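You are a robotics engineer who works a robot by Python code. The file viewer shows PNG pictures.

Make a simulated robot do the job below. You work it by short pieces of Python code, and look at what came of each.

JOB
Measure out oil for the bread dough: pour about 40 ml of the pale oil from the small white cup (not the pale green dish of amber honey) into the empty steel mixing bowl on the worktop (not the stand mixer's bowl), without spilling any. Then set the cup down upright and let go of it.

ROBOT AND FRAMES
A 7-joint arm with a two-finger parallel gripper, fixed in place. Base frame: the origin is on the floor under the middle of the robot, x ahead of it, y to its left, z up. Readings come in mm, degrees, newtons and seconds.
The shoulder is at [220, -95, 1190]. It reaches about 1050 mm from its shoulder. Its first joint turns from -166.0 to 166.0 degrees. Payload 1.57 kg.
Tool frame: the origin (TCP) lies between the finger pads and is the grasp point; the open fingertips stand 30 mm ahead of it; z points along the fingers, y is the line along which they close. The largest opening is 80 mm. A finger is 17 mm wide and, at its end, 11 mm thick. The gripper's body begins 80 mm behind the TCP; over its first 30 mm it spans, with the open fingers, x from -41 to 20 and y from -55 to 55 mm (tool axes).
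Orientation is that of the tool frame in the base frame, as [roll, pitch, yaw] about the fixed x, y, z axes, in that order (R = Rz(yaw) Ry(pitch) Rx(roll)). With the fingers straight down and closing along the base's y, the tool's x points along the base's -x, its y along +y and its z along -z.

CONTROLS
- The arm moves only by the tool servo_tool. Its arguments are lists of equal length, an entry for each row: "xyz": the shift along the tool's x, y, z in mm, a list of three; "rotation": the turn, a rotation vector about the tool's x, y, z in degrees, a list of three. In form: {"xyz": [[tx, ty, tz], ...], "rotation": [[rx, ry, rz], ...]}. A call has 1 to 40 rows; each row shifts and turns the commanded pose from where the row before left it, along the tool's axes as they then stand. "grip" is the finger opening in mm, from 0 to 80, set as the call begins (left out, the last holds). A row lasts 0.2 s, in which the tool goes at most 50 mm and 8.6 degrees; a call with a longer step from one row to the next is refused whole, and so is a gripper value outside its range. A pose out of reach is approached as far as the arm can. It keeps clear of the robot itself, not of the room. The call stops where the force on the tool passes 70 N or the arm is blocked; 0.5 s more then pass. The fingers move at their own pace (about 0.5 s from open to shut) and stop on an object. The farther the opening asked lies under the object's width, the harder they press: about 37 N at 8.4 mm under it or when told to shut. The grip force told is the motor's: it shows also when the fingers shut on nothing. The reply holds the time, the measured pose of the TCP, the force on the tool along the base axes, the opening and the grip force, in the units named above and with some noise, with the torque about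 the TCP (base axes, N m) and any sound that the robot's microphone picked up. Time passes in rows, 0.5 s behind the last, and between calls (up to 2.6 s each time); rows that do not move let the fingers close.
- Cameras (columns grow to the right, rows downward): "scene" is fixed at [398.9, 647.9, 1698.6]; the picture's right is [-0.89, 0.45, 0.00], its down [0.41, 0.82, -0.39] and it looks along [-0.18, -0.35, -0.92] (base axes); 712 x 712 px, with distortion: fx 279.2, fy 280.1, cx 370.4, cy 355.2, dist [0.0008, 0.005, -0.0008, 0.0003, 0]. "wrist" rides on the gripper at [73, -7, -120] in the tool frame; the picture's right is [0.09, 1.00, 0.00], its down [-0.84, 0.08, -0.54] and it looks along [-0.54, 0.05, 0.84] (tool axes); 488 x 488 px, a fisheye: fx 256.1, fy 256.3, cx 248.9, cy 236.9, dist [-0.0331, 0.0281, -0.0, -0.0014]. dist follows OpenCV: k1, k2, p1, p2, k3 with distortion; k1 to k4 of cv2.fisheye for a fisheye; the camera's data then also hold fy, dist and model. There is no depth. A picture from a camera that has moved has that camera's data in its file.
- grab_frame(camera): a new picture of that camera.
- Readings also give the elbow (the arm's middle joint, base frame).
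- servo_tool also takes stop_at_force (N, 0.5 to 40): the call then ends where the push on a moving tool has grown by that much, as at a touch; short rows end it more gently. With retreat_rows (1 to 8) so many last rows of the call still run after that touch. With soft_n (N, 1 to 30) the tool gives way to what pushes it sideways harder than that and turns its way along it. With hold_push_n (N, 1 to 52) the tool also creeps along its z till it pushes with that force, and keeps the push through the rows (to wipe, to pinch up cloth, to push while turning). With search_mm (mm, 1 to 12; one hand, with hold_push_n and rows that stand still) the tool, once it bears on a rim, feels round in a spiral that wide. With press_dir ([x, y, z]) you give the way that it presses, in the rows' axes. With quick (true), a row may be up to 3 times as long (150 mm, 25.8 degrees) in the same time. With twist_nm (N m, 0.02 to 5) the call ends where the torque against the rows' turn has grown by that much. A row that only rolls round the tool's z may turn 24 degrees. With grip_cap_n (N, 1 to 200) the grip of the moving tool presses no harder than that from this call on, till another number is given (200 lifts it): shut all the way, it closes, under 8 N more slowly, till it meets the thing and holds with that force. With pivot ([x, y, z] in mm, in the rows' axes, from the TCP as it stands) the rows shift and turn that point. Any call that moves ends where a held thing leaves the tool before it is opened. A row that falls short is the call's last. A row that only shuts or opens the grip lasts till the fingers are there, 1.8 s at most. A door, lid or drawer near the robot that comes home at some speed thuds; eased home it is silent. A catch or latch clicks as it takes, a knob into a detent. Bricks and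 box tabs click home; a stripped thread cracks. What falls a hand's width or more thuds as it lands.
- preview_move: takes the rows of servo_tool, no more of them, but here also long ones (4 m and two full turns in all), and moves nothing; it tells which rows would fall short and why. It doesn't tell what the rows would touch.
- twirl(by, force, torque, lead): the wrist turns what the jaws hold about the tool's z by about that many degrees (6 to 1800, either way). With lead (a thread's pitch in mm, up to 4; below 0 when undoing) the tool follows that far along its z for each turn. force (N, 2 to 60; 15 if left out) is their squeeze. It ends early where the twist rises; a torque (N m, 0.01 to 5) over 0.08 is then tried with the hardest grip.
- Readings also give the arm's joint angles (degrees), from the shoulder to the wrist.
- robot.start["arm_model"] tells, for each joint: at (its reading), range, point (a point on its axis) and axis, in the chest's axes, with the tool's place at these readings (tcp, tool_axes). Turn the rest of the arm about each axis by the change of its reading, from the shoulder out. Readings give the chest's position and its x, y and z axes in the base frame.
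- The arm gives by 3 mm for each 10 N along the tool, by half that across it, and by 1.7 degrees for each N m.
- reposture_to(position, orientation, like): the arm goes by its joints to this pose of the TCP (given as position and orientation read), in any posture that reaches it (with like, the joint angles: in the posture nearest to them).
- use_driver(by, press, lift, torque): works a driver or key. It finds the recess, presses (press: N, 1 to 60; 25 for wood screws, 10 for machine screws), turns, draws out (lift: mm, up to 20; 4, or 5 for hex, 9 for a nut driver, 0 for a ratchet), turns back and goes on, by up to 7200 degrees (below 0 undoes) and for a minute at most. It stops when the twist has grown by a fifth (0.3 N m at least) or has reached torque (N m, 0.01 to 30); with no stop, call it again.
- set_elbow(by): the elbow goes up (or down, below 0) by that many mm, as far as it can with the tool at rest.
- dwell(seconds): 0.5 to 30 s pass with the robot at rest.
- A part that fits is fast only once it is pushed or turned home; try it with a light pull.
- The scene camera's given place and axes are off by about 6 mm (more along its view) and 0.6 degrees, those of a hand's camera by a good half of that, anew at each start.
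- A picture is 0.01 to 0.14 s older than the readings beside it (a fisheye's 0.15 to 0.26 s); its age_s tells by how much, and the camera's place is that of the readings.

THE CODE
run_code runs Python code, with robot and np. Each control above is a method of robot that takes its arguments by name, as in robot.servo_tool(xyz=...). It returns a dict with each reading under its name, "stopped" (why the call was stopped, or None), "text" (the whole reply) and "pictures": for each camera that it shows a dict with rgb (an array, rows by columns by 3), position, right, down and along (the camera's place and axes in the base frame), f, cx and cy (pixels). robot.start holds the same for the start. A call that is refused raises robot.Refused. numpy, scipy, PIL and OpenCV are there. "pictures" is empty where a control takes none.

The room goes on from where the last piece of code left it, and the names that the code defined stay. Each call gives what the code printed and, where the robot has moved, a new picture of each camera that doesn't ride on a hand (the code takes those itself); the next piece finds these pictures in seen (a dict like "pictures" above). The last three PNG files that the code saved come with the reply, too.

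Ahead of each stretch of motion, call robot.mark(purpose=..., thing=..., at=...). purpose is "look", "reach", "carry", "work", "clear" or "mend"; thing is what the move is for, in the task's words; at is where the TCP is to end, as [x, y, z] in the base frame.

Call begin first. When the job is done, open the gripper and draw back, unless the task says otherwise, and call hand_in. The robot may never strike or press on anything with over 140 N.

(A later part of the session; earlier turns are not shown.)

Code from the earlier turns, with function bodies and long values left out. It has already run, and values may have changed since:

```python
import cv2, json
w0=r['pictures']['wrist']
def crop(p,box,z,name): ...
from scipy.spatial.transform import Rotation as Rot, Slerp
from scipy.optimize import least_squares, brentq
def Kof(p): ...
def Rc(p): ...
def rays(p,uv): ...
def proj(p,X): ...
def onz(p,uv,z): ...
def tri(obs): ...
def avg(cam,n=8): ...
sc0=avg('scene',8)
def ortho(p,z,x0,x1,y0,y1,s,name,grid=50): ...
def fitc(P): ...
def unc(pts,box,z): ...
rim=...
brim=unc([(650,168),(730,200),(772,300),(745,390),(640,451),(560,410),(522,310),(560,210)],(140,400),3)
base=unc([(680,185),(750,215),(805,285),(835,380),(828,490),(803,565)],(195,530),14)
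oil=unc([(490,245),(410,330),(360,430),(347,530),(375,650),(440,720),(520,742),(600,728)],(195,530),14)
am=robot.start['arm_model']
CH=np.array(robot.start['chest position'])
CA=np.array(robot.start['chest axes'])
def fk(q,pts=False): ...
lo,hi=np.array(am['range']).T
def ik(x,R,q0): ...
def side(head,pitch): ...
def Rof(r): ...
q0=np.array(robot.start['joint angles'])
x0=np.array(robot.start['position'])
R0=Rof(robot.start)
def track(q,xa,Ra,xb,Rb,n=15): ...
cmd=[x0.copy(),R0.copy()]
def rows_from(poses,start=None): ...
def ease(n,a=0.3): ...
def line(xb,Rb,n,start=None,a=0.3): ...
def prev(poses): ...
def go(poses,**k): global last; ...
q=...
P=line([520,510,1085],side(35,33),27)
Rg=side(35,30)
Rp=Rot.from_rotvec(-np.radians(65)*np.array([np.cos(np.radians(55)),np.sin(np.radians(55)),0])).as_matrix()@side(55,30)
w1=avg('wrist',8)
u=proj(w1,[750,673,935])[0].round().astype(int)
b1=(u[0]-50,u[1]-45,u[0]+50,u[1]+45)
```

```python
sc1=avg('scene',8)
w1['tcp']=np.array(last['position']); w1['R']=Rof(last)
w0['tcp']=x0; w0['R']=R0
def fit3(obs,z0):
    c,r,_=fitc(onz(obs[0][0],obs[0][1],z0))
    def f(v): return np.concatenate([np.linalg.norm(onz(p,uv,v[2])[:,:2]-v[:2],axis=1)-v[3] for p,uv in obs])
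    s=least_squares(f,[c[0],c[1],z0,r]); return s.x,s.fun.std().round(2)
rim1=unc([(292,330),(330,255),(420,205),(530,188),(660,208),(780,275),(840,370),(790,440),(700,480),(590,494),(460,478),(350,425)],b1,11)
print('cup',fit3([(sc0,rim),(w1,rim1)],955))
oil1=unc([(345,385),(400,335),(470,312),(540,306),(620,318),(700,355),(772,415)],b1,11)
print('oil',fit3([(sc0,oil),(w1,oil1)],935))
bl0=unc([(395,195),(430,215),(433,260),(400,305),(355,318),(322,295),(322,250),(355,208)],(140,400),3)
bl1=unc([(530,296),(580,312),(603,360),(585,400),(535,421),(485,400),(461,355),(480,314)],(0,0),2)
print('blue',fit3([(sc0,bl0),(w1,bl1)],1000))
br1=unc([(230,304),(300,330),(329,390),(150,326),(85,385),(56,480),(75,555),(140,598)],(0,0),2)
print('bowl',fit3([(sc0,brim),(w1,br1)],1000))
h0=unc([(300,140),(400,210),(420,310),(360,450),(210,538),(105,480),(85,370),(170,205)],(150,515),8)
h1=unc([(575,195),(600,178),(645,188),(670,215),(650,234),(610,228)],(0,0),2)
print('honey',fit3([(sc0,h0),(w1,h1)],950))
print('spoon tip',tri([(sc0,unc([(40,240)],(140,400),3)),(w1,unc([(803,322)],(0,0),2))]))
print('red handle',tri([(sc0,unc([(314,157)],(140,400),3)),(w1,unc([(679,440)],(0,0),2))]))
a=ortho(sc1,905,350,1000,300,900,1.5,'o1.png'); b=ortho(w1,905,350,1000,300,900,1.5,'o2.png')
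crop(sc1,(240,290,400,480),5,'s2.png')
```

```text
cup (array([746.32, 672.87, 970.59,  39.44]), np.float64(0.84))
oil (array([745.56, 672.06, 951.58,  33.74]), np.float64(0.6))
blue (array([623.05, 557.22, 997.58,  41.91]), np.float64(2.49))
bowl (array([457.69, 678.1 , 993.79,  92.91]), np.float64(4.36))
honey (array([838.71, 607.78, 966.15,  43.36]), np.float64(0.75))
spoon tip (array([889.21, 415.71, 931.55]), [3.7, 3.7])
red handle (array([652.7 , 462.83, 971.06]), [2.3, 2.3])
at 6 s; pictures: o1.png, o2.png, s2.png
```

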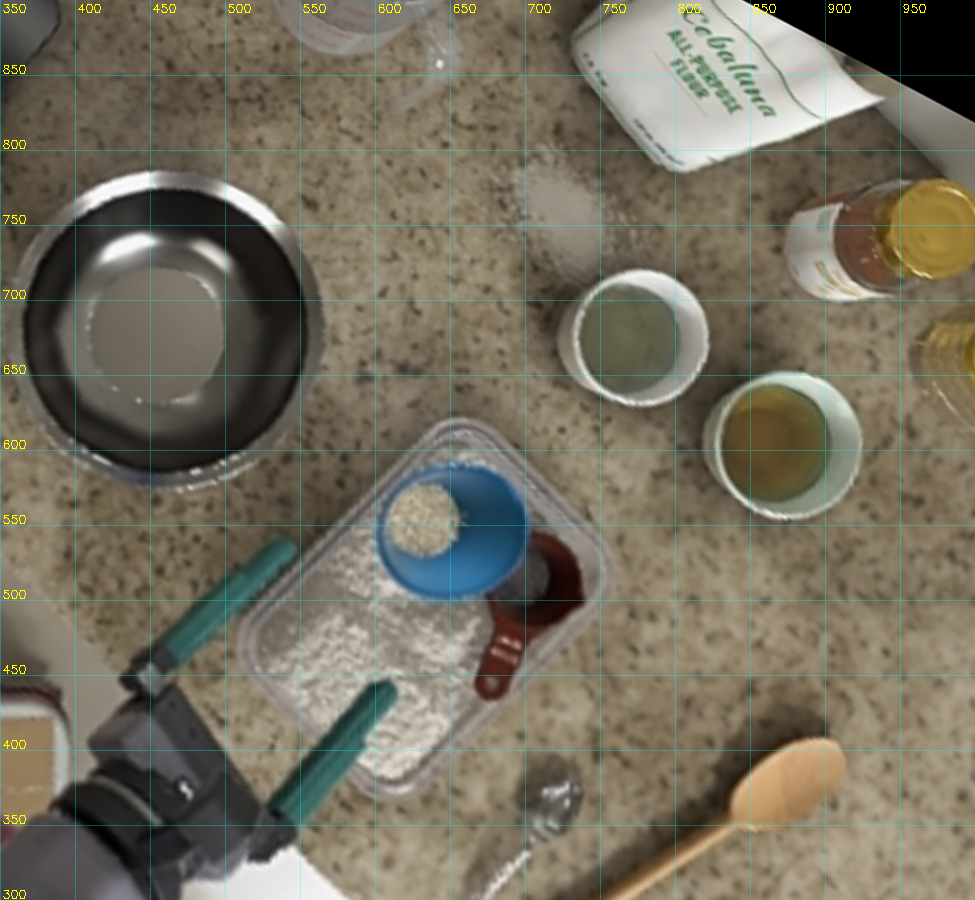

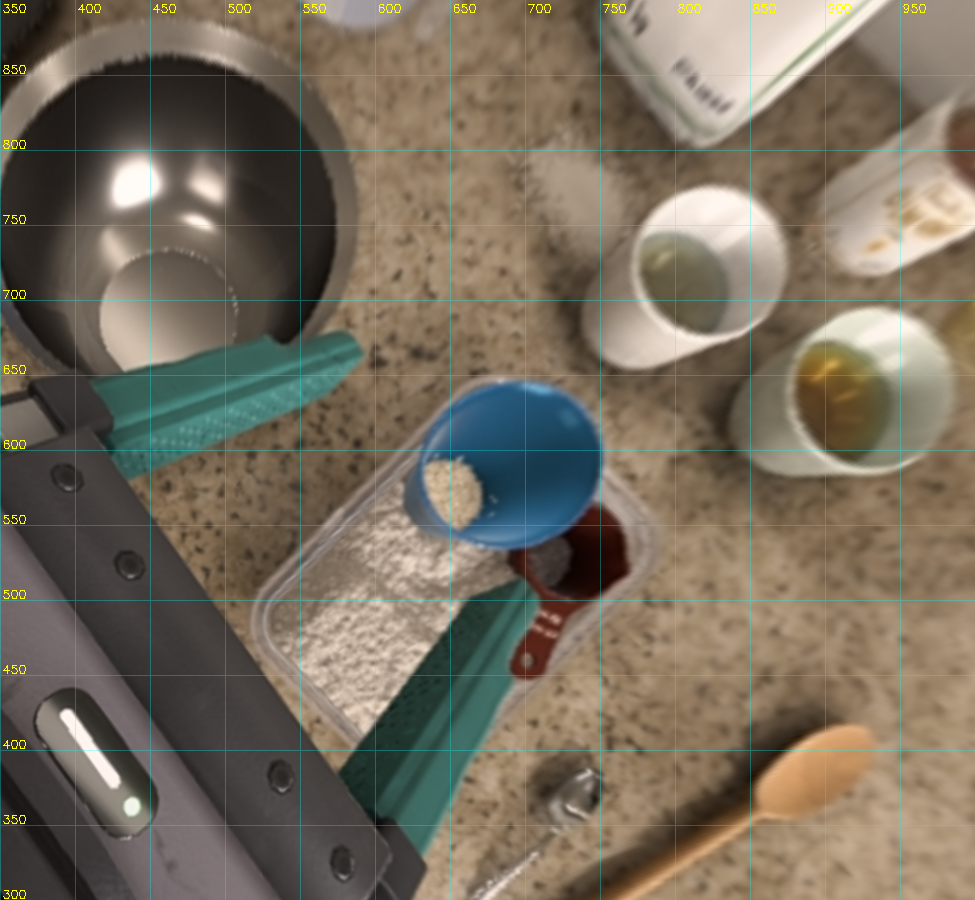

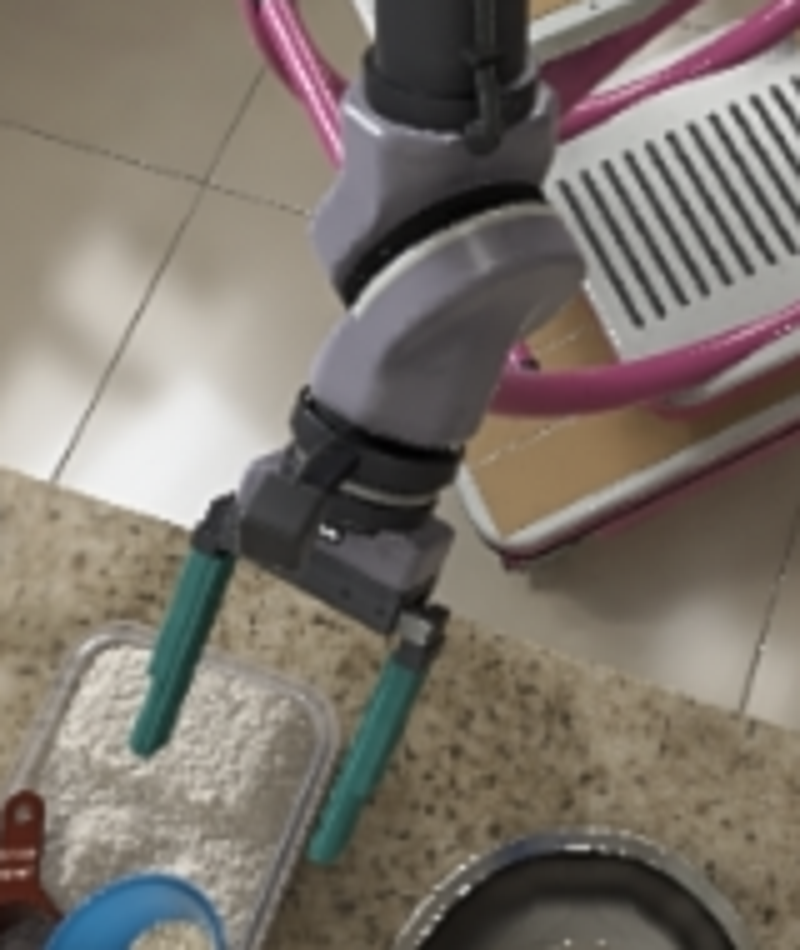

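```python
def hp(im):
    g=np.log(cv2.cvtColor(im,cv2.COLOR_RGB2GRAY).astype(np.float32)+10)
    return cv2.GaussianBlur(g,(0,0),1.5)-cv2.GaussianBlur(g,(0,0),7)
def topmask(im):
    f=cv2.GaussianBlur(im,(0,0),2).astype(np.float32)+1
    return (f[...,0]/f[...,2]>1.2)&(f[...,0]/f[...,2]<1.85)&(f[...,0]/f[...,1]>1.03)&(f[...,0]/f[...,1]<1.3)&(f[...,0]>50)
def match(pa,pb,z,box=(100,1000,250,1000),h=20,sr=14,step=25,th=.7):
    A=ortho(pa,z,*box,1,None,0);B=ortho(pb,z,*box,1,None,0); a,b=hp(A),hp(B); ma,mb=topmask(A),topmask(B); out=[]
    for i in range(h+sr,a.shape[0]-h-sr-1,step):
        for j in range(h+sr,a.shape[1]-h-sr-1,step):
            X=np.array([box[0]+j,box[3]-i,z],float)
            if X[0]+X[1]<925: continue
            if ma[i-h-4:i+h+4,j-h-4:j+h+4].mean()<.96 or mb[i-h-4:i+h+4,j-h-4:j+h+4].mean()<.96: continue
            c=cv2.matchTemplate(b[i-h-sr:i+h+sr+1,j-h-sr:j+h+sr+1],a[i-h:i+h+1,j-h:j+h+1],cv2.TM_CCOEFF_NORMED)
            u,v=np.unravel_index(c.argmax(),c.shape)
            if c.max()<th or min(u,v)==0 or max(u,v)==2*sr: continue
            du=.5*(c[u-1,v]-c[u+1,v])/(c[u-1,v]-2*c[u,v]+c[u+1,v]); dv=.5*(c[u,v-1]-c[u,v+1])/(c[u,v-1]-2*c[u,v]+c[u,v+1])
            Y=X+[v+dv-sr,-(u+du-sr),0]; out.append(np.r_[proj(pa,X)[0],proj(pb,Y)[0],X[:2],(Y-X)[:2]])
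    return np.array(out)
MS=[(sc1,w1,match(sc1,w1,920)),(sc0,w0,match(sc0,w0,920,sr=20)),(w0,w1,match(w0,w1,920,sr=20))]
for a,b,m in MS: print(len(m), m[:,6:].mean(0) if len(m) else '', m[:,6:].std(0) if len(m) else '')
def corr(p,v):
    q=dict(p); M=Rc(p); d=v[:6] if p['model']!='fisheye' else v[6:12]
    q['position']=p['position']+M.T@d[:3]; M2=Rot.from_rotvec(np.radians(d[3:])).as_matrix().T@M
    q['right'],q['down'],q['along']=M2; return q
def ba(MS,extra=None):
    def f(v):
        r=[v[:3]/np.array([5,5,8]),v[3:6]/.5,v[6:9]/3,v[9:12]/.3]
        for a,b,m in MS:
            if len(m): r.append(((onz(corr(a,v),m[:,:2],v[12])-onz(corr(b,v),m[:,2:4],v[12]))[:,:2]/1.0).ravel())
        if extra: r.append(extra(v))
        return np.concatenate(r)
    s=least_squares(f,np.r_[np.zeros(12),920.],loss='soft_l1',diff_step=None)
    print(s.x,'\nsd',np.sqrt(np.diag(np.linalg.inv(s.jac.T@s.jac))),'res',np.median(np.abs(s.fun[12:]))); return s.x
V=ba(MS)
crop(w1,(100,170,400,340),3.8,'wz.png')
```

```text
141 [3.35 3.5 ] [4.89 3.51]
53 [ -5.51 -10.78] [4.24 4.34]
13 [13.47 12.16] [6.78 1.41]
[ -2.26   3.18   4.    -0.32  -0.09   0.5    0.64   2.7   -1.29  -0.29   0.49   0.24 910.38] 
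sd [2.14 2.5  2.34 0.13 0.15 0.1  0.48 0.44 3.07 0.04 0.04 0.12 2.8 ] res 0.14936650574310306
at 6 s; pictures: wz.png
```

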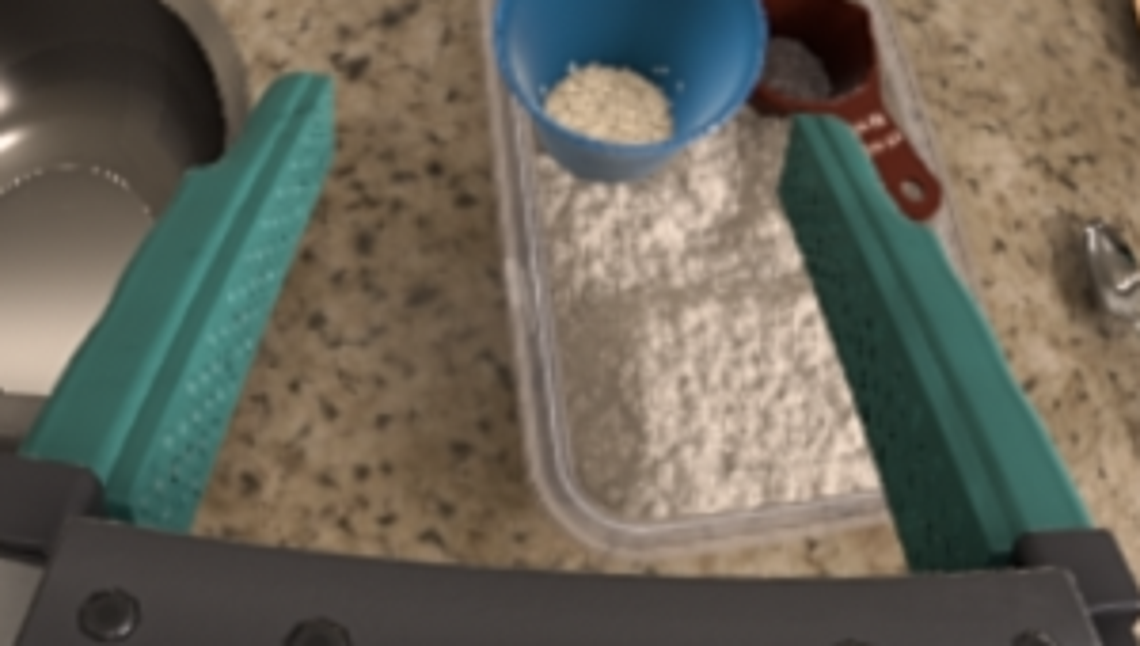

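```python
tips=unc([(332,76),(335,148),(793,116),(779,188)],(100,170),3.8)
tipT=np.array([[8.5,-40.15,30],[-8.5,-40.15,30],[8.5,40.15,30],[-8.5,40.15,30]])
W=lambda p,X: p['tcp']+np.array(X,float)@p['R'].T
print(tips); print(proj(w1,W(w1,tipT))); print(proj(corr(w1,V),W(w1,tipT)))
for pp in (w1,corr(w1,V)):
    o=(pp['position']-w1['tcp'])@w1['R']; d=rays(pp,tips)@w1['R']; print(o,'\n',o+d*((tipT[:,1]-o[1])/d[:,1])[:,None])
print('scene tips',unc([(322,858),(145,750)],(240,290),5),proj(sc1,W(w1,[[0,-45,30],[0,45,30]])),proj(corr(sc1,V),W(w1,[[0,-45,30],[0,45,30]])))
S=corr(sc0,V);W1=corr(w1,V)
print('cup',fit3([(S,rim),(W1,rim1)],955))
print('oil',fit3([(S,oil),(W1,oil1)],935))
print('bowl',fit3([(S,brim),(W1,br1)],1000))
print('honey',fit3([(S,h0),(W1,h1)],950))
def fit3t(obs,v0):
    def f(v):
        n=np.array([v[4],v[5],1.]); r=[]
        for p,uv in obs:
            d=rays(p,uv); X=p['position']+d*(((v[:3]-p['position'])@n)/(d@n))[:,None]; r.append(np.linalg.norm(X-v[:3],axis=1)-v[3])
        return np.concatenate(r)
    s=least_squares(f,np.r_[v0,0,0]); return s.x,s.fun.std()
print('blue',fit3t([(S,bl0),(W1,bl1)],[623,557,997,42]))
```

```text
[[186.87 189.5 ]
 [187.66 208.45]
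 [308.18 200.03]
 [304.5  218.97]]
[[182.64 193.08]
 [183.32 216.12]
 [305.71 203.49]
 [300.84 225.78]]
[[179.96 188.36]
 [180.68 211.33]
 [301.95 198.18]
 [297.3  220.45]]
[  74.91   -2.87 -119.32] 
 [[  5.87 -40.15  42.48]
 [ -9.68 -40.15  43.98]
 [ 12.84  40.15  26.06]
 [ -0.4   40.15  25.03]]
[  73.4    -2.08 -121.86] 
 [[ -1.2  -40.15  51.24]
 [-17.92 -40.15  52.93]
 [ 14.01  40.15  15.36]
 [  1.47  40.15  14.31]]
scene tips [[303.9 461.1]
 [268.5 439.5]] [[303.89 462.04]
 [269.15 440.84]] [[306.03 460.02]
 [270.91 439.08]]
cup (array([757.45, 673.15, 959.91,  40.36]), np.float64(0.62))
oil (array([756.42, 672.28, 940.14,  34.91]), np.float64(0.4))
bowl (array([461.05, 679.03, 988.01,  93.59]), np.float64(1.33))
honey (array([850.94, 605.73, 956.4 ,  44.32]), np.float64(0.52))
blue (array([632.63, 556.56, 981.51,  42.29,  -0.15,  -0.01]), np.float64(1.5516854504223665))
at 6 s; pictures: none, as the robot has not moved
```

```python
for i in range(3):
    r=robot.grab_frame(camera='wrist'); p=r['pictures']['wrist']; print(list(r.keys()),p['position'],p['along']*100,p['right']*100,p['age_s'])
r=robot.dwell(seconds=0.5); print(r['text'])
w1b=avg('wrist',8); print(w1b['position'],w1b['along']*100,w1b['right']*100)
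print((w1b['position']-r['position'])@Rof(r), Rc(w1b)@Rof(r)*100, Rc(w0)@R0*100)
g=lambda p: cv2.cvtColor(p['f32'],cv2.COLOR_RGB2GRAY)
print(cv2.phaseCorrelate(g(w1)[60:180,130:400],g(w1b)[60:180,130:400]))
```

```text
['stopped', 'text', 'taken', 'pictures'] [ 467.3  479.4 1214.4] [ 36.64  19.66 -90.95] [ 61.53 -78.44   7.84] 0.231
['stopped', 'text', 'taken', 'pictures'] [ 467.3  479.4 1214.4] [ 36.64  19.66 -90.95] [ 61.53 -78.44   7.84] 0.231
['stopped', 'text', 'taken', 'pictures'] [ 467.3  479.4 1214.4] [ 36.64  19.66 -90.95] [ 61.53 -78.44   7.84] 0.231
time: 7.0
position: [518.0, 511.0, 1086.6]
orientation: [179.9, -57.0, 35.4]
wrist_force: [0.4, 0.3, 0.4]
mean force: [0.37, -0.15, 0.2]
wrist_torque: [0.0, -0.03, -0.01]
grip_width: 80.3
grip_force: 0.1
joint angles: [-90.6, 37.3, -21.3, 113.9, 66.2, -31.3, 166.5]
elbow: [232.6, 198.8, 1513.9]
chest position: [220.6, 0.7, 1189.9]
chest axes: [[1.0, 0.0, -0.0007], [0.0, 1.0, -0.0007], [0.0007, 0.0007, 1.0]]
[ 467.4  479.4 1214.2] [ 36.64  19.63 -90.95] [ 61.51 -78.46   7.85]
[  74.58   -3.35 -119.45] [[  9.14  99.58  -0.17]
 [-83.78   7.59 -54.06]
 [-53.82   5.08  84.13]] [[  9.04  99.59   0.28]
 [-83.58   7.74 -54.36]
 [-54.16   4.68  83.93]]
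((0.21370268314174723, 0.750146997477934), 0.9467916994919011)
at 7 s; pictures: scene
```

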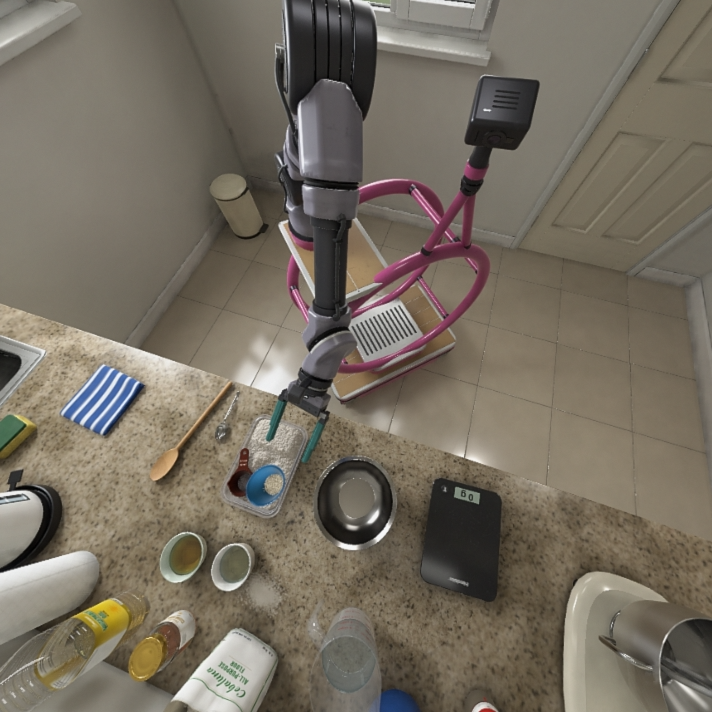

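```python
w1b['tcp']=np.array(r['position']); w1b['R']=Rof(r)
MS=[(sc1,w1b,match(sc1,w1b,918)),MS[1],(w0,w1b,match(w0,w1b,920,sr=24))]
V=ba(MS)
Rg=side(25,43)
P=line([668,632,1032],Rg,14)
prev(P+[(np.array([750,670,940.]),Rg),(np.array([740,665,1050.]),Rg),(np.array([430,635,1050.]),side(55,43)),(np.array([430,635,1020.]),side(55,95))])
go(P)
r=robot.dwell(seconds=0.5)
w2=avg('wrist',10); w2['tcp']=np.array(r['position']); w2['R']=Rof(r)
print((w2['position']-w2['tcp'])@w2['R'], Rc(w2)@w2['R']*100)
crop(w2,(0,0,488,488),2,'w.png')
u=proj(w2,[755,673,940])[0].round().astype(int); print(u)
b2=(u[0]-70,u[1]-65,u[0]+70,u[1]+65); crop(w2,b2,8,'wz.png')
```

```text
[ -2.15   3.55   2.38  -0.37  -0.11   0.53   0.74   1.8   -1.23  -0.26   0.48   0.23 906.51] 
sd [2.01 2.45 2.27 0.13 0.13 0.08 0.47 0.44 3.04 0.04 0.03 0.1  2.77] res 0.16160733597928356
max step 311.4 52.0
every row is in reach
time: 10.3
position: [666.2, 631.8, 1031.9]
orientation: [179.9, -47.1, 25.1]
wrist_force: [-0.4, 0.1, 0.3]
wrist_torque: [0.04, 0.02, 0.0]
grip_width: 80.3
grip_force: 0.1
joint angles: [-68.6, 57.9, -5.5, 69.4, 127.8, -33.4, 99.4]
elbow: [364.0, 265.6, 1386.3]
joints allow a turn about the tool's z of: [100.0, -280.0]
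chest position: [221.8, 1.4, 1190.4]
chest axes: [[1.0, -0.0001, -0.0009], [0.0, 1.0, -0.001], [0.0009, 0.001, 1.0]]
err [-1.8 -0.2 -0.1] [-0.02 -0.12  0.03]
[  75.78   -3.79 -119.42] [[  9.24  99.57   0.01]
 [-83.58   7.76 -54.36]
 [-54.13   5.01  83.94]]
[246 165]
at 11 s; pictures: scene, w.png, wz.png
```

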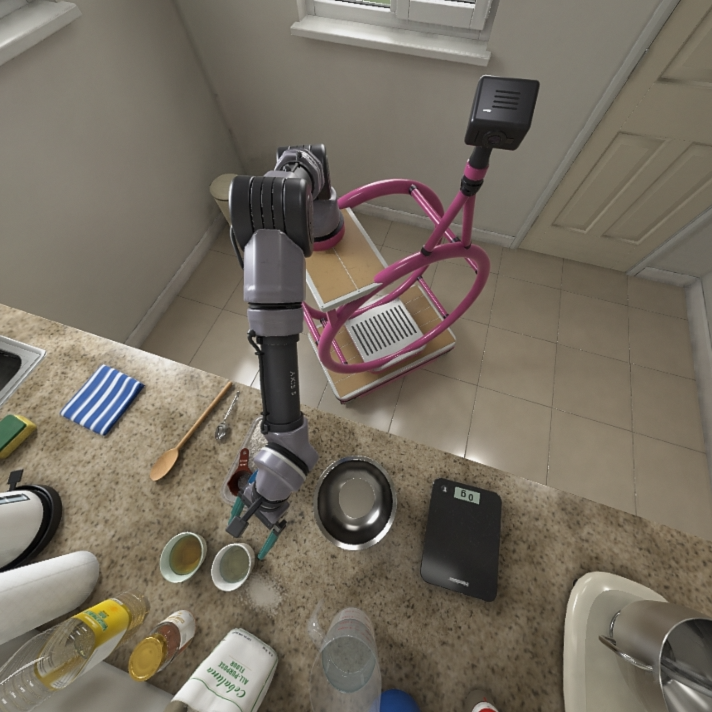

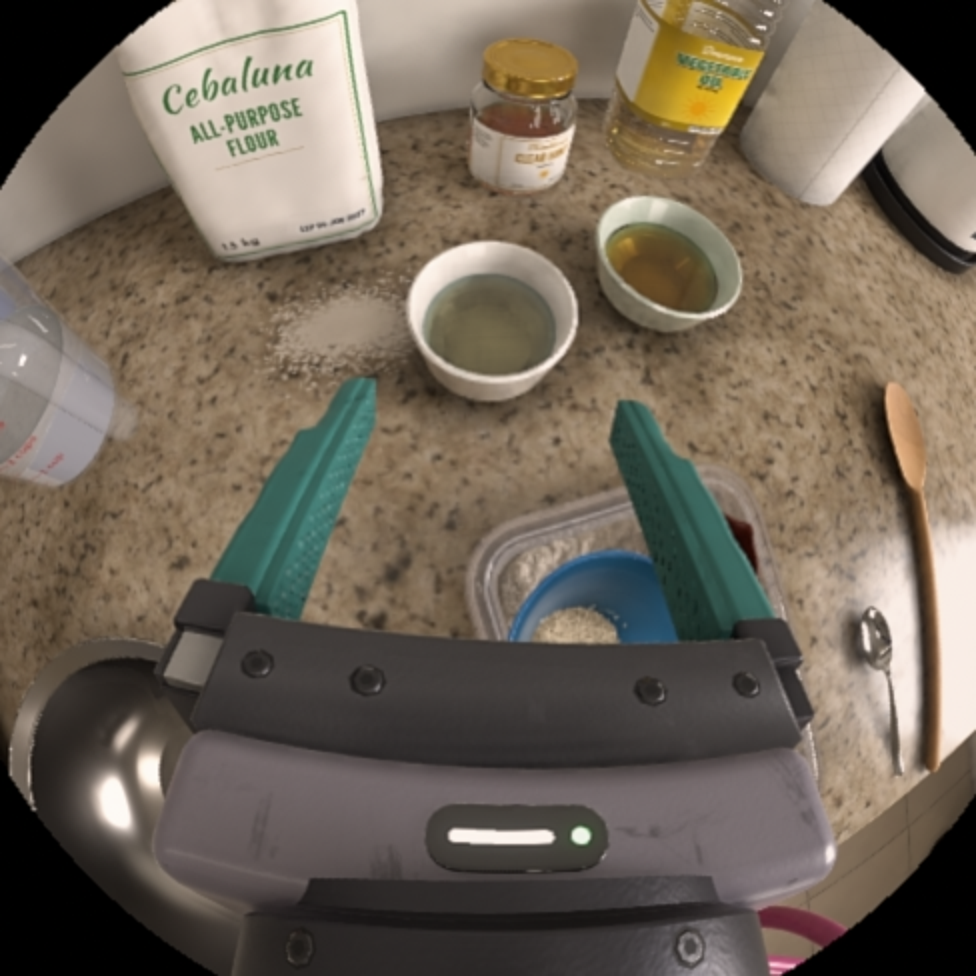

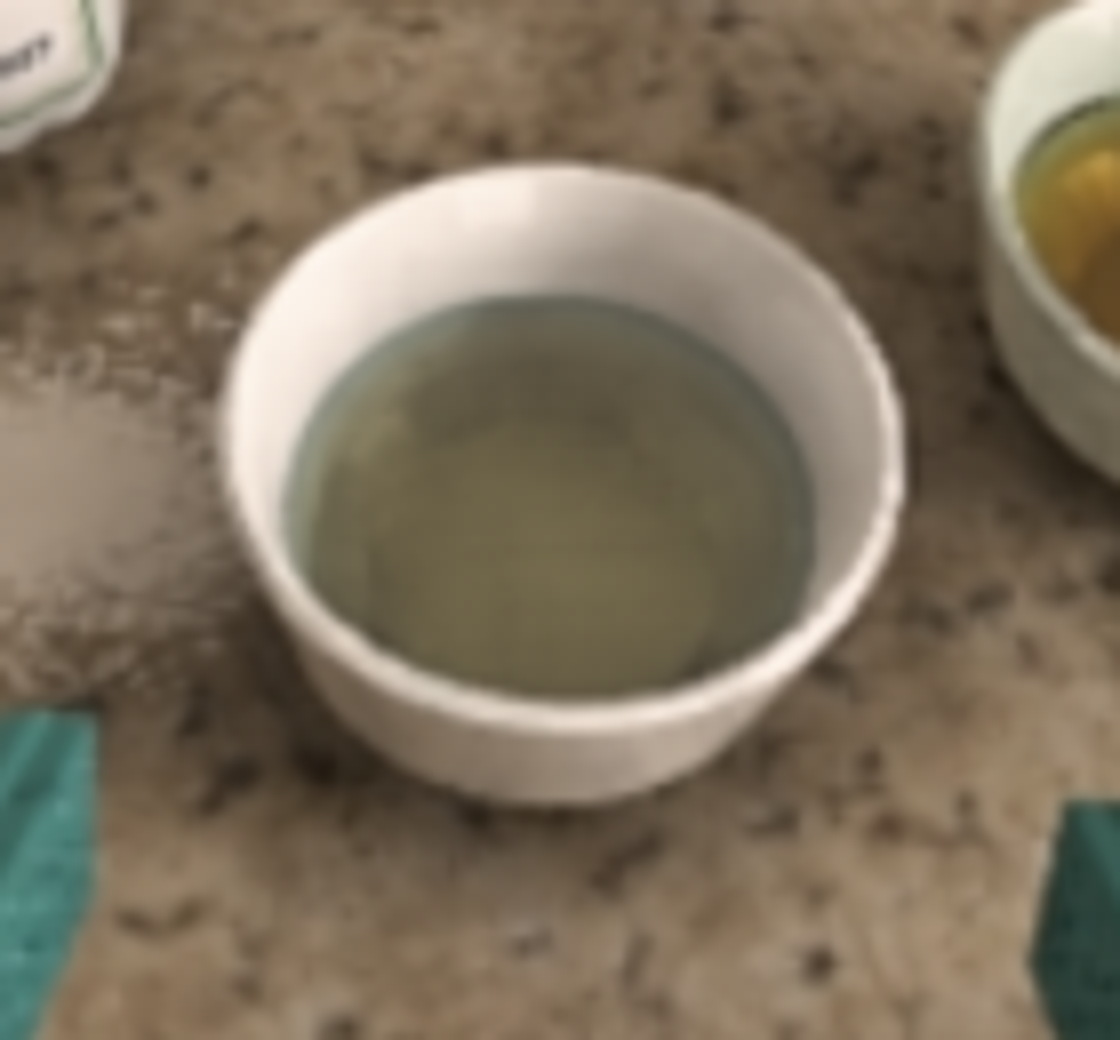

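```python
sc2=avg('scene',8)
MS=MS[:3]+[(sc1,w2,match(sc1,w2,912,step=20)),(w1b,w2,match(w1b,w2,912,step=20))]
for a,b,m in MS: print(len(m), m[:,6:].mean(0) if len(m) else '', m[:,6:].std(0) if len(m) else '')
WV=[w0,w1b,w2]
for i,p in enumerate(WV): p['i']=i
def corr(p,v):
    q=dict(p); M=Rc(p); d=v[:6] if p['model']!='fisheye' else v[6:12]+(v[13+6*p['i']:19+6*p['i']] if 'i' in p else 0)
    q['position']=p['position']+M.T@d[:3]; M2=Rot.from_rotvec(np.radians(d[3:])).as_matrix().T@M
    q['right'],q['down'],q['along']=M2; return q
def ba(MS,extra=None,sp=1.,sr=.15):
    n=len(WV)
    def f(v):
        r=[v[:3]/np.array([5,5,8]),v[3:6]/.5,v[6:9]/2.5,v[9:12]/.3,v[13:]/np.tile([sp]*3+[sr]*3,n)]
        for a,b,m in MS:
            if len(m):
                e=((onz(corr(a,v),m[:,:2],v[12])-onz(corr(b,v),m[:,2:4],v[12]))[:,:2]/.6).ravel(); r.append(e/(1+e*e)**.25)
        if extra: r.append(extra(v))
        return np.concatenate(r)
    s=least_squares(f,np.r_[np.zeros(12),915.,np.zeros(6*n)])
    print(s.x[:13],'\n',s.x[13:].reshape(-1,6),'\nsd',np.sqrt(np.diag(np.linalg.inv(s.jac.T@s.jac)))[:13],'res',np.median(np.abs(s.fun[12:]))); return s.x
V=ba(MS,sp=.2,sr=.03)
V=ba(MS)
rim2=unc([(230,440),(270,310),(400,200),(550,170),(700,200),(830,305),(895,470),(830,610),(700,695),(570,718),(420,690),(290,590)],b2,8)
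oil2=unc([(283,520),(310,430),(400,332),(540,294),(680,325),(780,420),(818,530)],b2,8)
S=corr(sc0,V);W1=corr(w1b,V);W2=corr(w2,V)
print('cup',fit3([(S,rim),(W1,rim1+[.2,.75]),(W2,rim2)],955))
print('oil',fit3([(S,oil),(W1,oil1+[.2,.75]),(W2,oil2)],935))
print('bowl',fit3([(S,brim),(W1,br1+[.2,.75])],1000))
print('blue',fit3t([(S,bl0),(W1,bl1+[.2,.75]),(W2,unc([(510,635),(530,590),(570,560),(620,550),(650,557)],(0,0),2))],[623,557,997,42]))
print('honey',fit3([(S,h0),(W1,h1+[.2,.75])],950))
```

```text
136 [2.83 3.06] [5.21 4.09]
53 [ -5.51 -10.78] [4.24 4.34]
31 [15.9  14.37] [4.79 3.56]
149 [5.68 4.46] [3.58 3.44]
149 [-0.2  -1.38] [0.92 2.26]
[ -2.25   0.75   0.48  -0.25   0.03   0.42   0.06   2.59  -6.71  -0.25   0.42   0.18 912.82] 
 [[ 0.04  0.01  0.15  0.02  0.03 -0.01]
 [-0.12  0.25 -0.23 -0.05 -0.01  0.01]
 [ 0.08 -0.24  0.04  0.03 -0.01  0.  ]] 
sd [1.15 1.27 1.36 0.07 0.07 0.05 0.3  0.31 1.47 0.03 0.02 0.06 1.22] res 0.19635291502651225
[ -2.44   2.64   4.64  -0.38  -0.02   0.43  -0.25   2.26  -1.62  -0.18   0.42   0.16 908.22] 
 [[ 0.14  0.09  0.47  0.02  0.15 -0.02]
 [-0.1   0.87 -0.46 -0.08 -0.02  0.03]
 [-0.08 -0.6  -0.27  0.02 -0.03  0.03]] 
sd [1.44 1.74 2.31 0.09 0.09 0.14 0.87 0.84 2.19 0.09 0.08 0.15 2.16] res 0.18142005258028798
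cup (array([757.03, 673.86, 958.15,  40.44]), np.float64(0.59))
oil (array([756.17, 673.19, 938.14,  34.94]), np.float64(0.41))
bowl (array([459.64, 679.44, 987.43,  93.67]), np.float64(1.05))
blue (array([633.84, 557.  , 977.64,  43.  ,  -0.12,  -0.07]), np.float64(1.6002599723198812))
honey (array([850.76, 606.38, 954.5 ,  44.39]), np.float64(0.54))
at 11 s; pictures: none, as the robot has not moved
```

```python
from scipy.ndimage import map_coordinates, gaussian_filter1d
def samp(im,uv): return map_coordinates(im,[uv[:,1],uv[:,0]],order=3,mode='nearest')
def circ(c,z,r,ang): 
    ang=np.radians(ang); return np.c_[c[0]+r*np.cos(ang),c[1]+r*np.sin(ang),np.full(len(ang),z)]
def edges(p,c,z,r,ang,sign,w=2.5,ch=2,T=None):
    T=T or (lambda X:X)
    ang=np.array(ang,float); uv=proj(p,T(circ(c,z,r,ang))); t=proj(p,T(circ(c,z,r,ang+.5)))-uv; n=np.c_[t[:,1],-t[:,0]]; n/=np.linalg.norm(n,axis=1)[:,None]
    n*=np.sign(((proj(p,T(circ(c,z,r+.5,ang)))-uv)*n).sum(1))[:,None]
    s=np.arange(-w,w+.01,.05); I=samp(p['f32'][...,ch],(uv[:,None]+s[None,:,None]*n[:,None]).reshape(-1,2)).reshape(len(ang),-1)
    G=sign*gaussian_filter1d(I,8,axis=1,order=1,mode='nearest'); k=G.argmax(1)
    return uv+s[k][:,None]*n, G.max(1)*20
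ZR=958.3; C=np.array([757,673.8])
res={}
for nm,p,a0 in [('S',S,4),('W1',W1,34),('W2',W2,25)]:
    e,gv=edges(p,C,ZR,41.8,np.arange(0,360,5),-1,w=1.5 if nm!='W2' else 2.5)
    c,r_,sd=fitc(onz(p,e,ZR-.5)); print(nm,'outer',c,r_,sd)
    ei,gv=edges(p,c,ZR,39,np.arange(a0+140,a0+221,5),1,w=1.5); print(' inner near',np.linalg.norm(onz(p,ei,ZR)[:,:2]-c,axis=1).mean())
    sp=100 if nm=='W2' else 70
    eo,gv=edges(p,c,938.2,35,np.arange(a0-sp,a0+sp+1,5),1,w=2)
    s_=least_squares(lambda v:np.linalg.norm(onz(p,eo,v[0])[:,:2]-c,axis=1)-v[1],[938,35]); print(' oil',s_.x,s_.fun.std())
    res[nm]=c
im=np.full((700,700,3),255,np.uint8)
sil={'S':(S,base),'W1':(W1,unc([(295,420),(310,490),(335,560),(380,615),(440,655),(550,675),(650,660),(720,620),(765,565),(795,500),(820,445)],b1,11)+[.2,.75]),
     'W2':(W2,unc([(290,635),(330,700),(380,750),(460,790),(550,804),(640,790),(710,755),(765,710)],b2,8))}
zs=np.arange(908,959,2.5)
print(zs)
for nm,(p,uv) in sil.items():
    rr=np.array([np.linalg.norm(onz(p,uv,z)[:,:2]-res[nm],axis=1) for z in zs]); print(nm,rr.min(1))
o=ortho(W1,ZR,660,820,590,730,7,'o1.png',0)
z=w2['f32'][b2[1]:b2[3],b2[0]:b2[2]]; z=np.clip((z-np.array([65,60,40]))*3.6,0,255).astype(np.uint8); crop(z,(0,0,140,130),8,'wz.png')
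```

```text
S outer [757.23 673.24] 42.2088050364239 0.25608006262155086
 inner near 38.58829489743729
 oil [938.7   34.53] 0.25574850029855284
W1 outer [757.27 673.35] 42.609073930043806 0.44312811388545137
 inner near 38.33714863465448
 oil [936.7   35.98] 0.3192300229330776
W2 outer [757.24 673.17] 42.00785843010643 0.37067012790328907
 inner near 38.83855177010559
 oil [937.09  35.27] 0.4805523127774666
[908.  910.5 913.  915.5 918.  920.5 923.  925.5 928.  930.5 933.  935.5 938.  940.5 943.  945.5 948.  950.5 953.  955.5 958. ]
S [29.69 30.72 31.75 32.79 33.82 34.86 35.89 36.64 37.3  37.98 38.67 39.38 40.11 40.86 41.62 42.4  43.18 43.98 44.8  45.62 46.46]
W1 [25.28 27.93 30.2  32.17 33.43 34.88 35.31 35.93 36.77 37.58 37.46 37.6  37.99 38.63 39.5  39.56 39.73 40.17 40.86 41.79 42.94]
W2 [30.62 31.63 32.65 33.66 34.62 35.34 36.   36.69 37.19 37.65 38.15 38.68 39.24 39.78 40.3  40.86 41.44 42.06 42.7  43.38 44.08]
at 11 s; pictures: o1.png, wz.png
```

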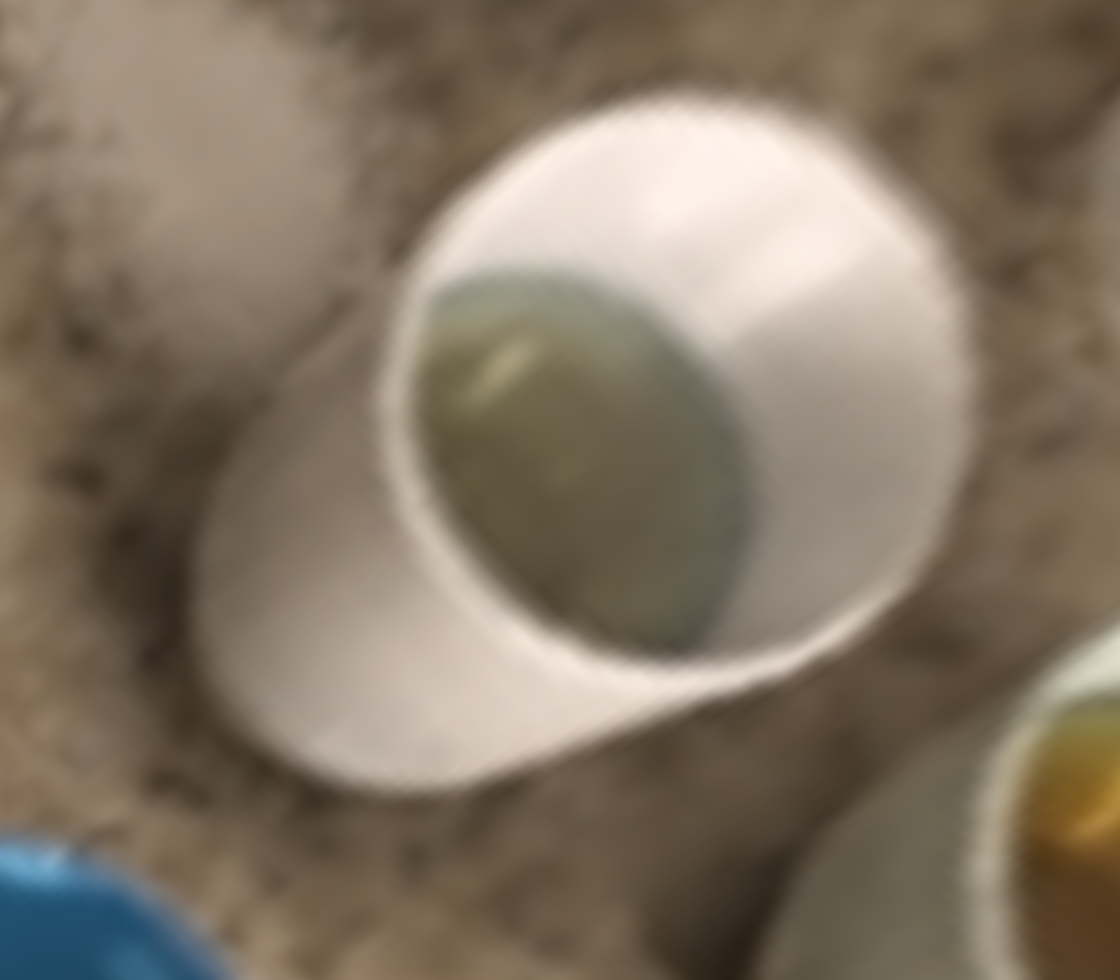

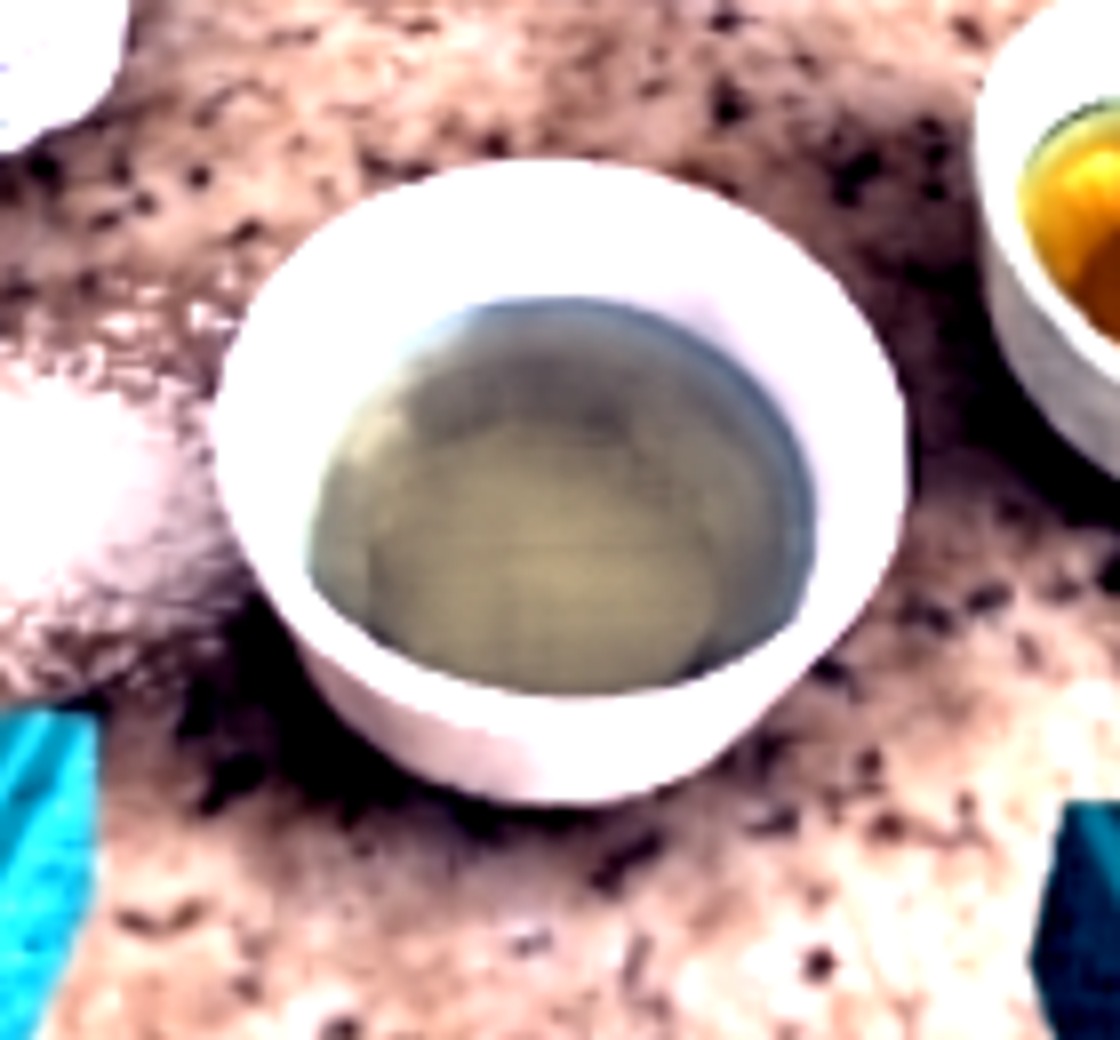

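```python
m=(w2['f32']+w1b['f32'])/2
g2=(255*(np.clip(m/200,0,1))**.7).astype(np.uint8)
g3=(255*(np.clip(w2['f32']/200,0,1))**.7).astype(np.uint8)
crop(g3,(85,180,205,320),8,'a.png'); crop(g3,(290,190,410,330),8,'b.png'); crop(g2,(60,280,440,488),3,'c.png')
```

```text
at 11 s; pictures: a.png, b.png, c.png
```

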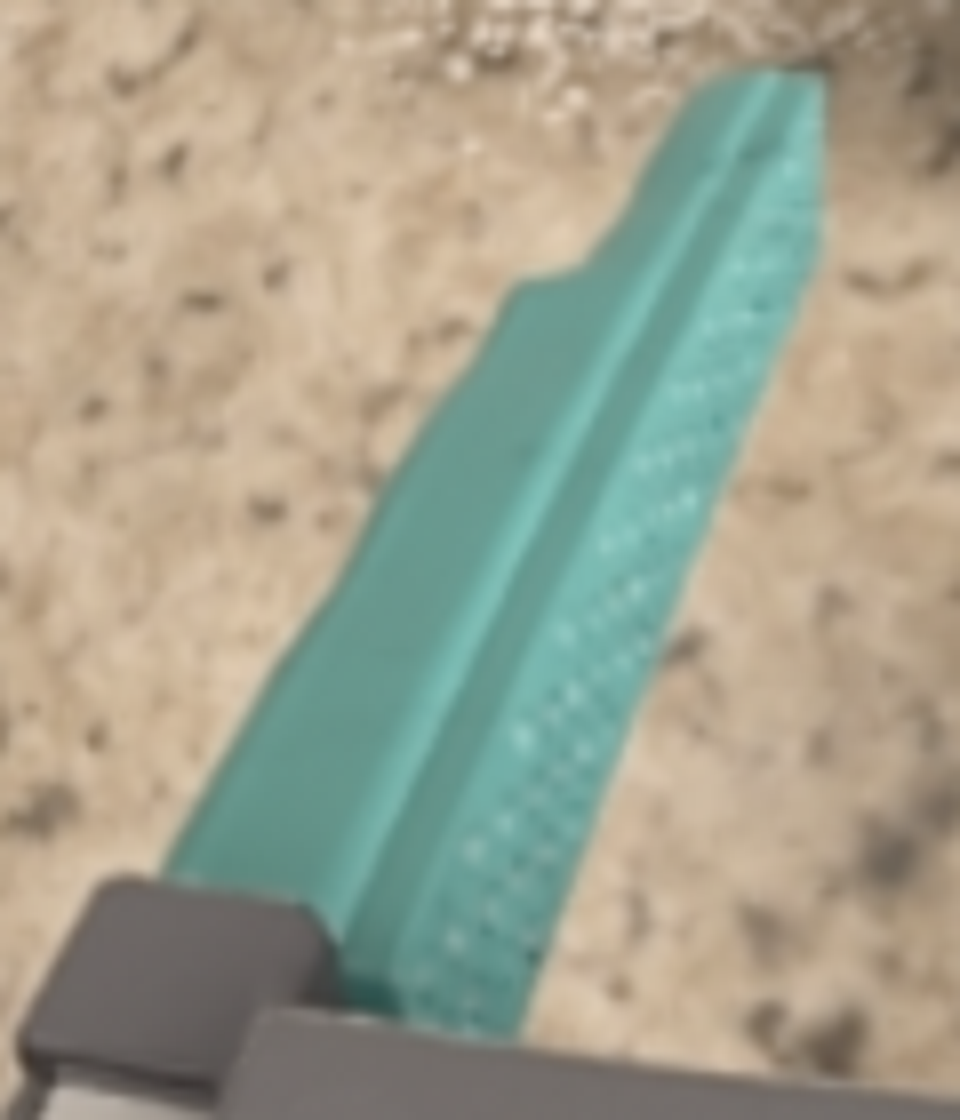

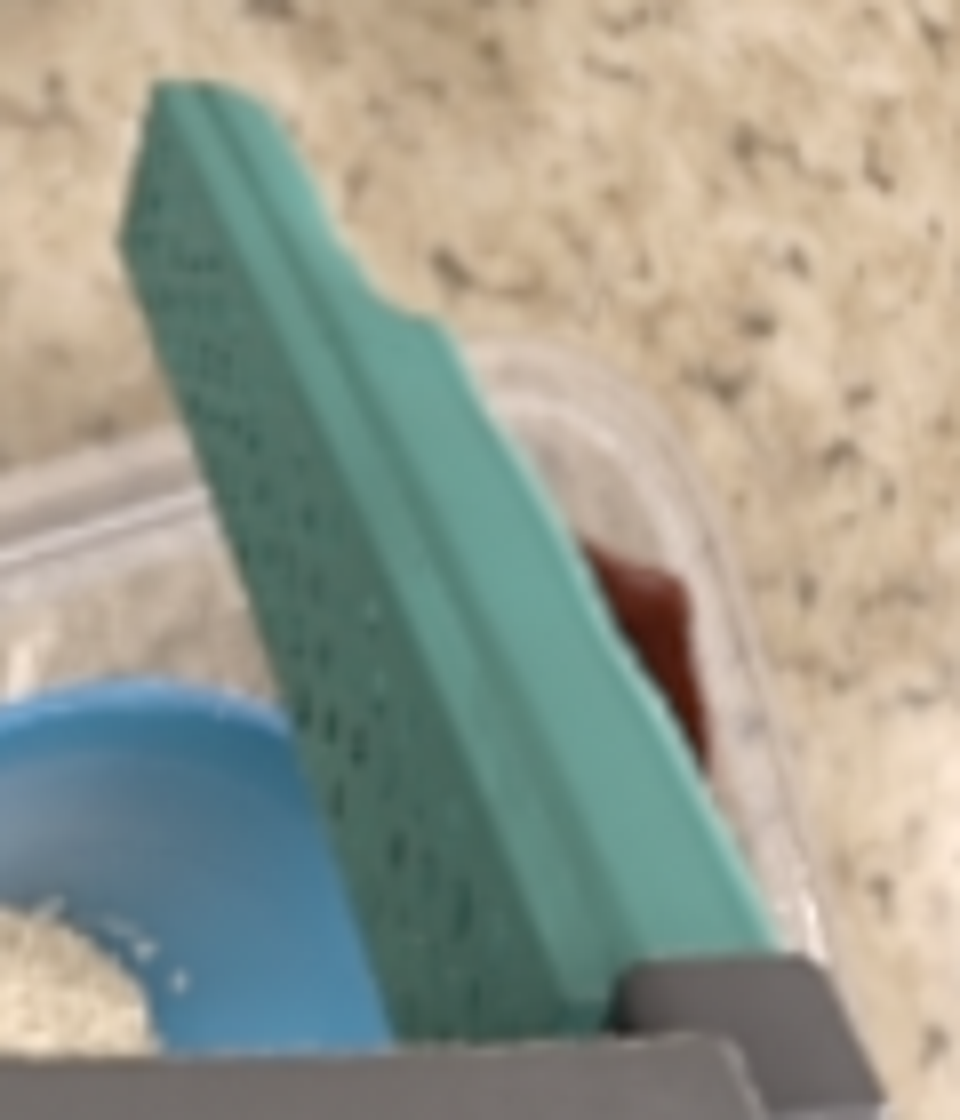

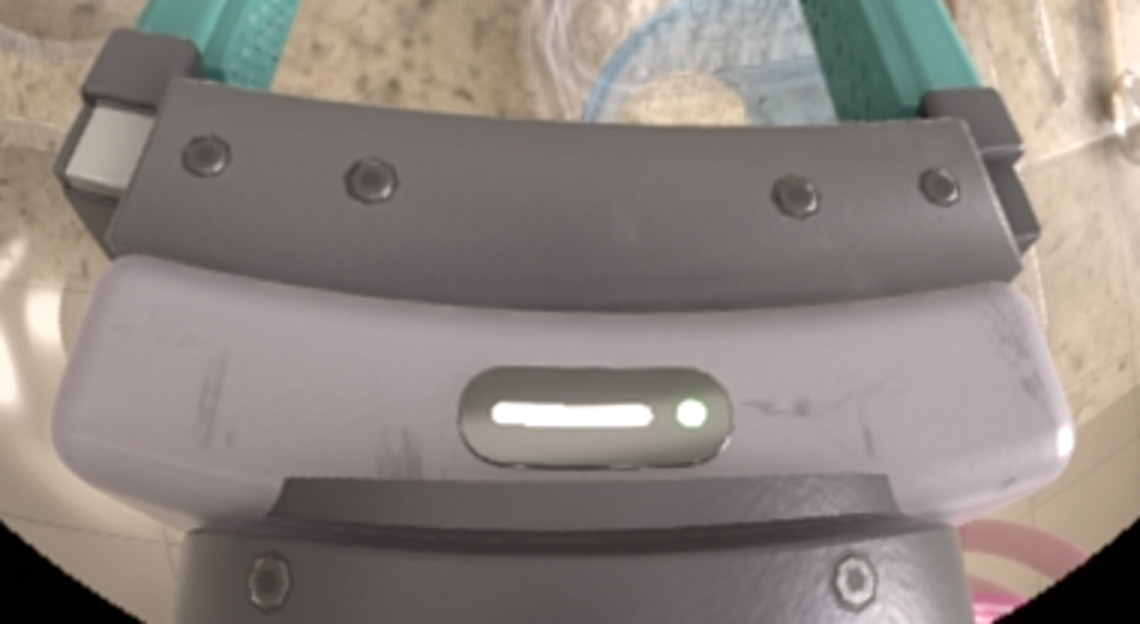

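```python
A_=lambda p:unc(p,(85,180),8); B_=lambda p:unc(p,(290,190),8); C_=lambda p:unc(p,(60,280),3)
Lt,Lb,Rt_,Rb_=A_([(824,76)]),A_([(826,232)]),B_([(157,83)]),B_([(119,240)])
Lte=A_([(690,335),(560,605),(400,975)]); Lbe=A_([(745,430),(660,650),(520,1030)])
Rte=B_([(290,385),(430,680),(565,1000)]); Rbe=B_([(190,440),(275,680),(393,1035)])
symL=np.r_[C_([(206,156),(371,181),(269,582),(176,80),(108,252)]),A_([(517,283)])]; symR=np.r_[C_([(940,187),(797,196),(854,582),(962,119),(1022,268)]),B_([(438,320)])]
cam0=dict(w0); cam0.pop('i'); cam0['position']=np.array([73,-7,-120.]); cam0['right'],cam0['down'],cam0['along']=(Rc(w0)@R0+Rc(w1b)@w1b['R']+Rc(w2)@w2['R'])/3
def f(v):
    p=corr(cam0,np.r_[np.zeros(6),v[:6]]); a,sl=v[6:8]; o=p['position']; h=40.15
    r=[v[:3]/3,v[3:6]/.4,[(a-8)/2,sl/.02]]
    r.append((proj(p,[[a,-h,30],[-a,-h,30],[a,h,30],[-a,h,30]])-np.r_[Lt,Lb,Rt_,Rb_]).ravel()/.4)
    for uv,sx,sy in [(Lte,1,-1),(Lbe,-1,-1),(Rte,1,1),(Rbe,-1,1)]:
        n=np.cross(np.array([sx*a,sy*h,30])-o,[-sx*sl,0,1]); n/=np.linalg.norm(n); r.append(rays(p,uv)@n*256/(.8 if sx>0 else .4))
    dl,dr=rays(p,symL),rays(p,symR); r.append((np.arctan2(dl[:,0],dl[:,2])-np.arctan2(dr[:,0],dr[:,2]))*256/.6)
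    for i in (0,1,3,4):
        a_=o+dl[i]*(20-o[0])/dl[i,0]; b_=o+dr[i]*(20-o[0])/dr[i,0]; r.append([(a_[1]+b_[1])/.6])
    return np.concatenate(r)
s_=least_squares(f,[0,0,0,0,0,0,8,0]); print(s_.x,np.sqrt(np.diag(np.linalg.inv(s_.jac.T@s_.jac))),s_.fun)
camT=corr(cam0,np.r_[np.zeros(6),s_.x[:6]]); print(camT['position'],Rc(camT)*100)
def toolpose(p):
    R=Rc(p).T@Rc(camT); return p['position']-R@camT['position'],R
for p in WV:
    x,R=toolpose(corr(p,V)); print('tool by cam',x,'minus reading',x-p['tcp'],np.degrees(Rot.from_matrix(R@p['R'].T).as_rotvec()))
x,R=toolpose(W2); print('rim centre in tool',(np.array([757.25,673.2,ZR])-x)@R,'mid',(np.array([757.25,673.2,935])-x)@R)
x,R=toolpose(W1);print('scene tips',unc([(322,858),(145,750)],(240,290),5),proj(S,x+np.array([[0,-45,30],[0,45,30]])@R.T))
```

```text
[-0.28  0.42 -2.08 -0.53  0.58  0.19  7.43  0.01] [0.25 0.57 0.43 0.19 0.1  0.08 0.14 0.  ] [-0.09  0.14 -0.69 -1.32  1.44  0.48 -0.28  0.27 -1.46  1.23 -1.11  2.77 -2.24 -1.27 -1.06 -2.1   0.21 -0.03 -0.12  0.14  0.28 -1.22 -1.25 -0.14
  0.38 -0.92 -0.88 -0.18  1.41  0.13  0.82  0.23 -6.74 -0.54 -0.59 -0.47 -0.59 -0.4 ]
[  73.75   -7.35 -121.98] [[  9.4   99.55  -0.99]
 [-83.18   7.31 -55.03]
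 [-54.71   6.    83.49]]
tool by cam [ 159.91  432.65 1255.46] minus reading [ 1.31 -0.45  0.56] [-0.19  0.27 -0.01]
tool by cam [ 519.83  507.94 1086.93] minus reading [ 1.83 -3.06  0.33] [ 0.31 -0.26  0.  ]
tool by cam [ 668.99  630.09 1033.23] minus reading [ 2.89 -1.81  1.33] [ 0.25 -0.2   0.09]
rim centre in tool [ 11.35  -1.47 123.01] mid [ -5.79  -1.44 138.79]
scene tips [[303.9 461.1]
 [268.5 439.5]] [[304.19 459.05]
 [269.01 438.3 ]]
at 11 s; pictures: none, as the robot has not moved
```

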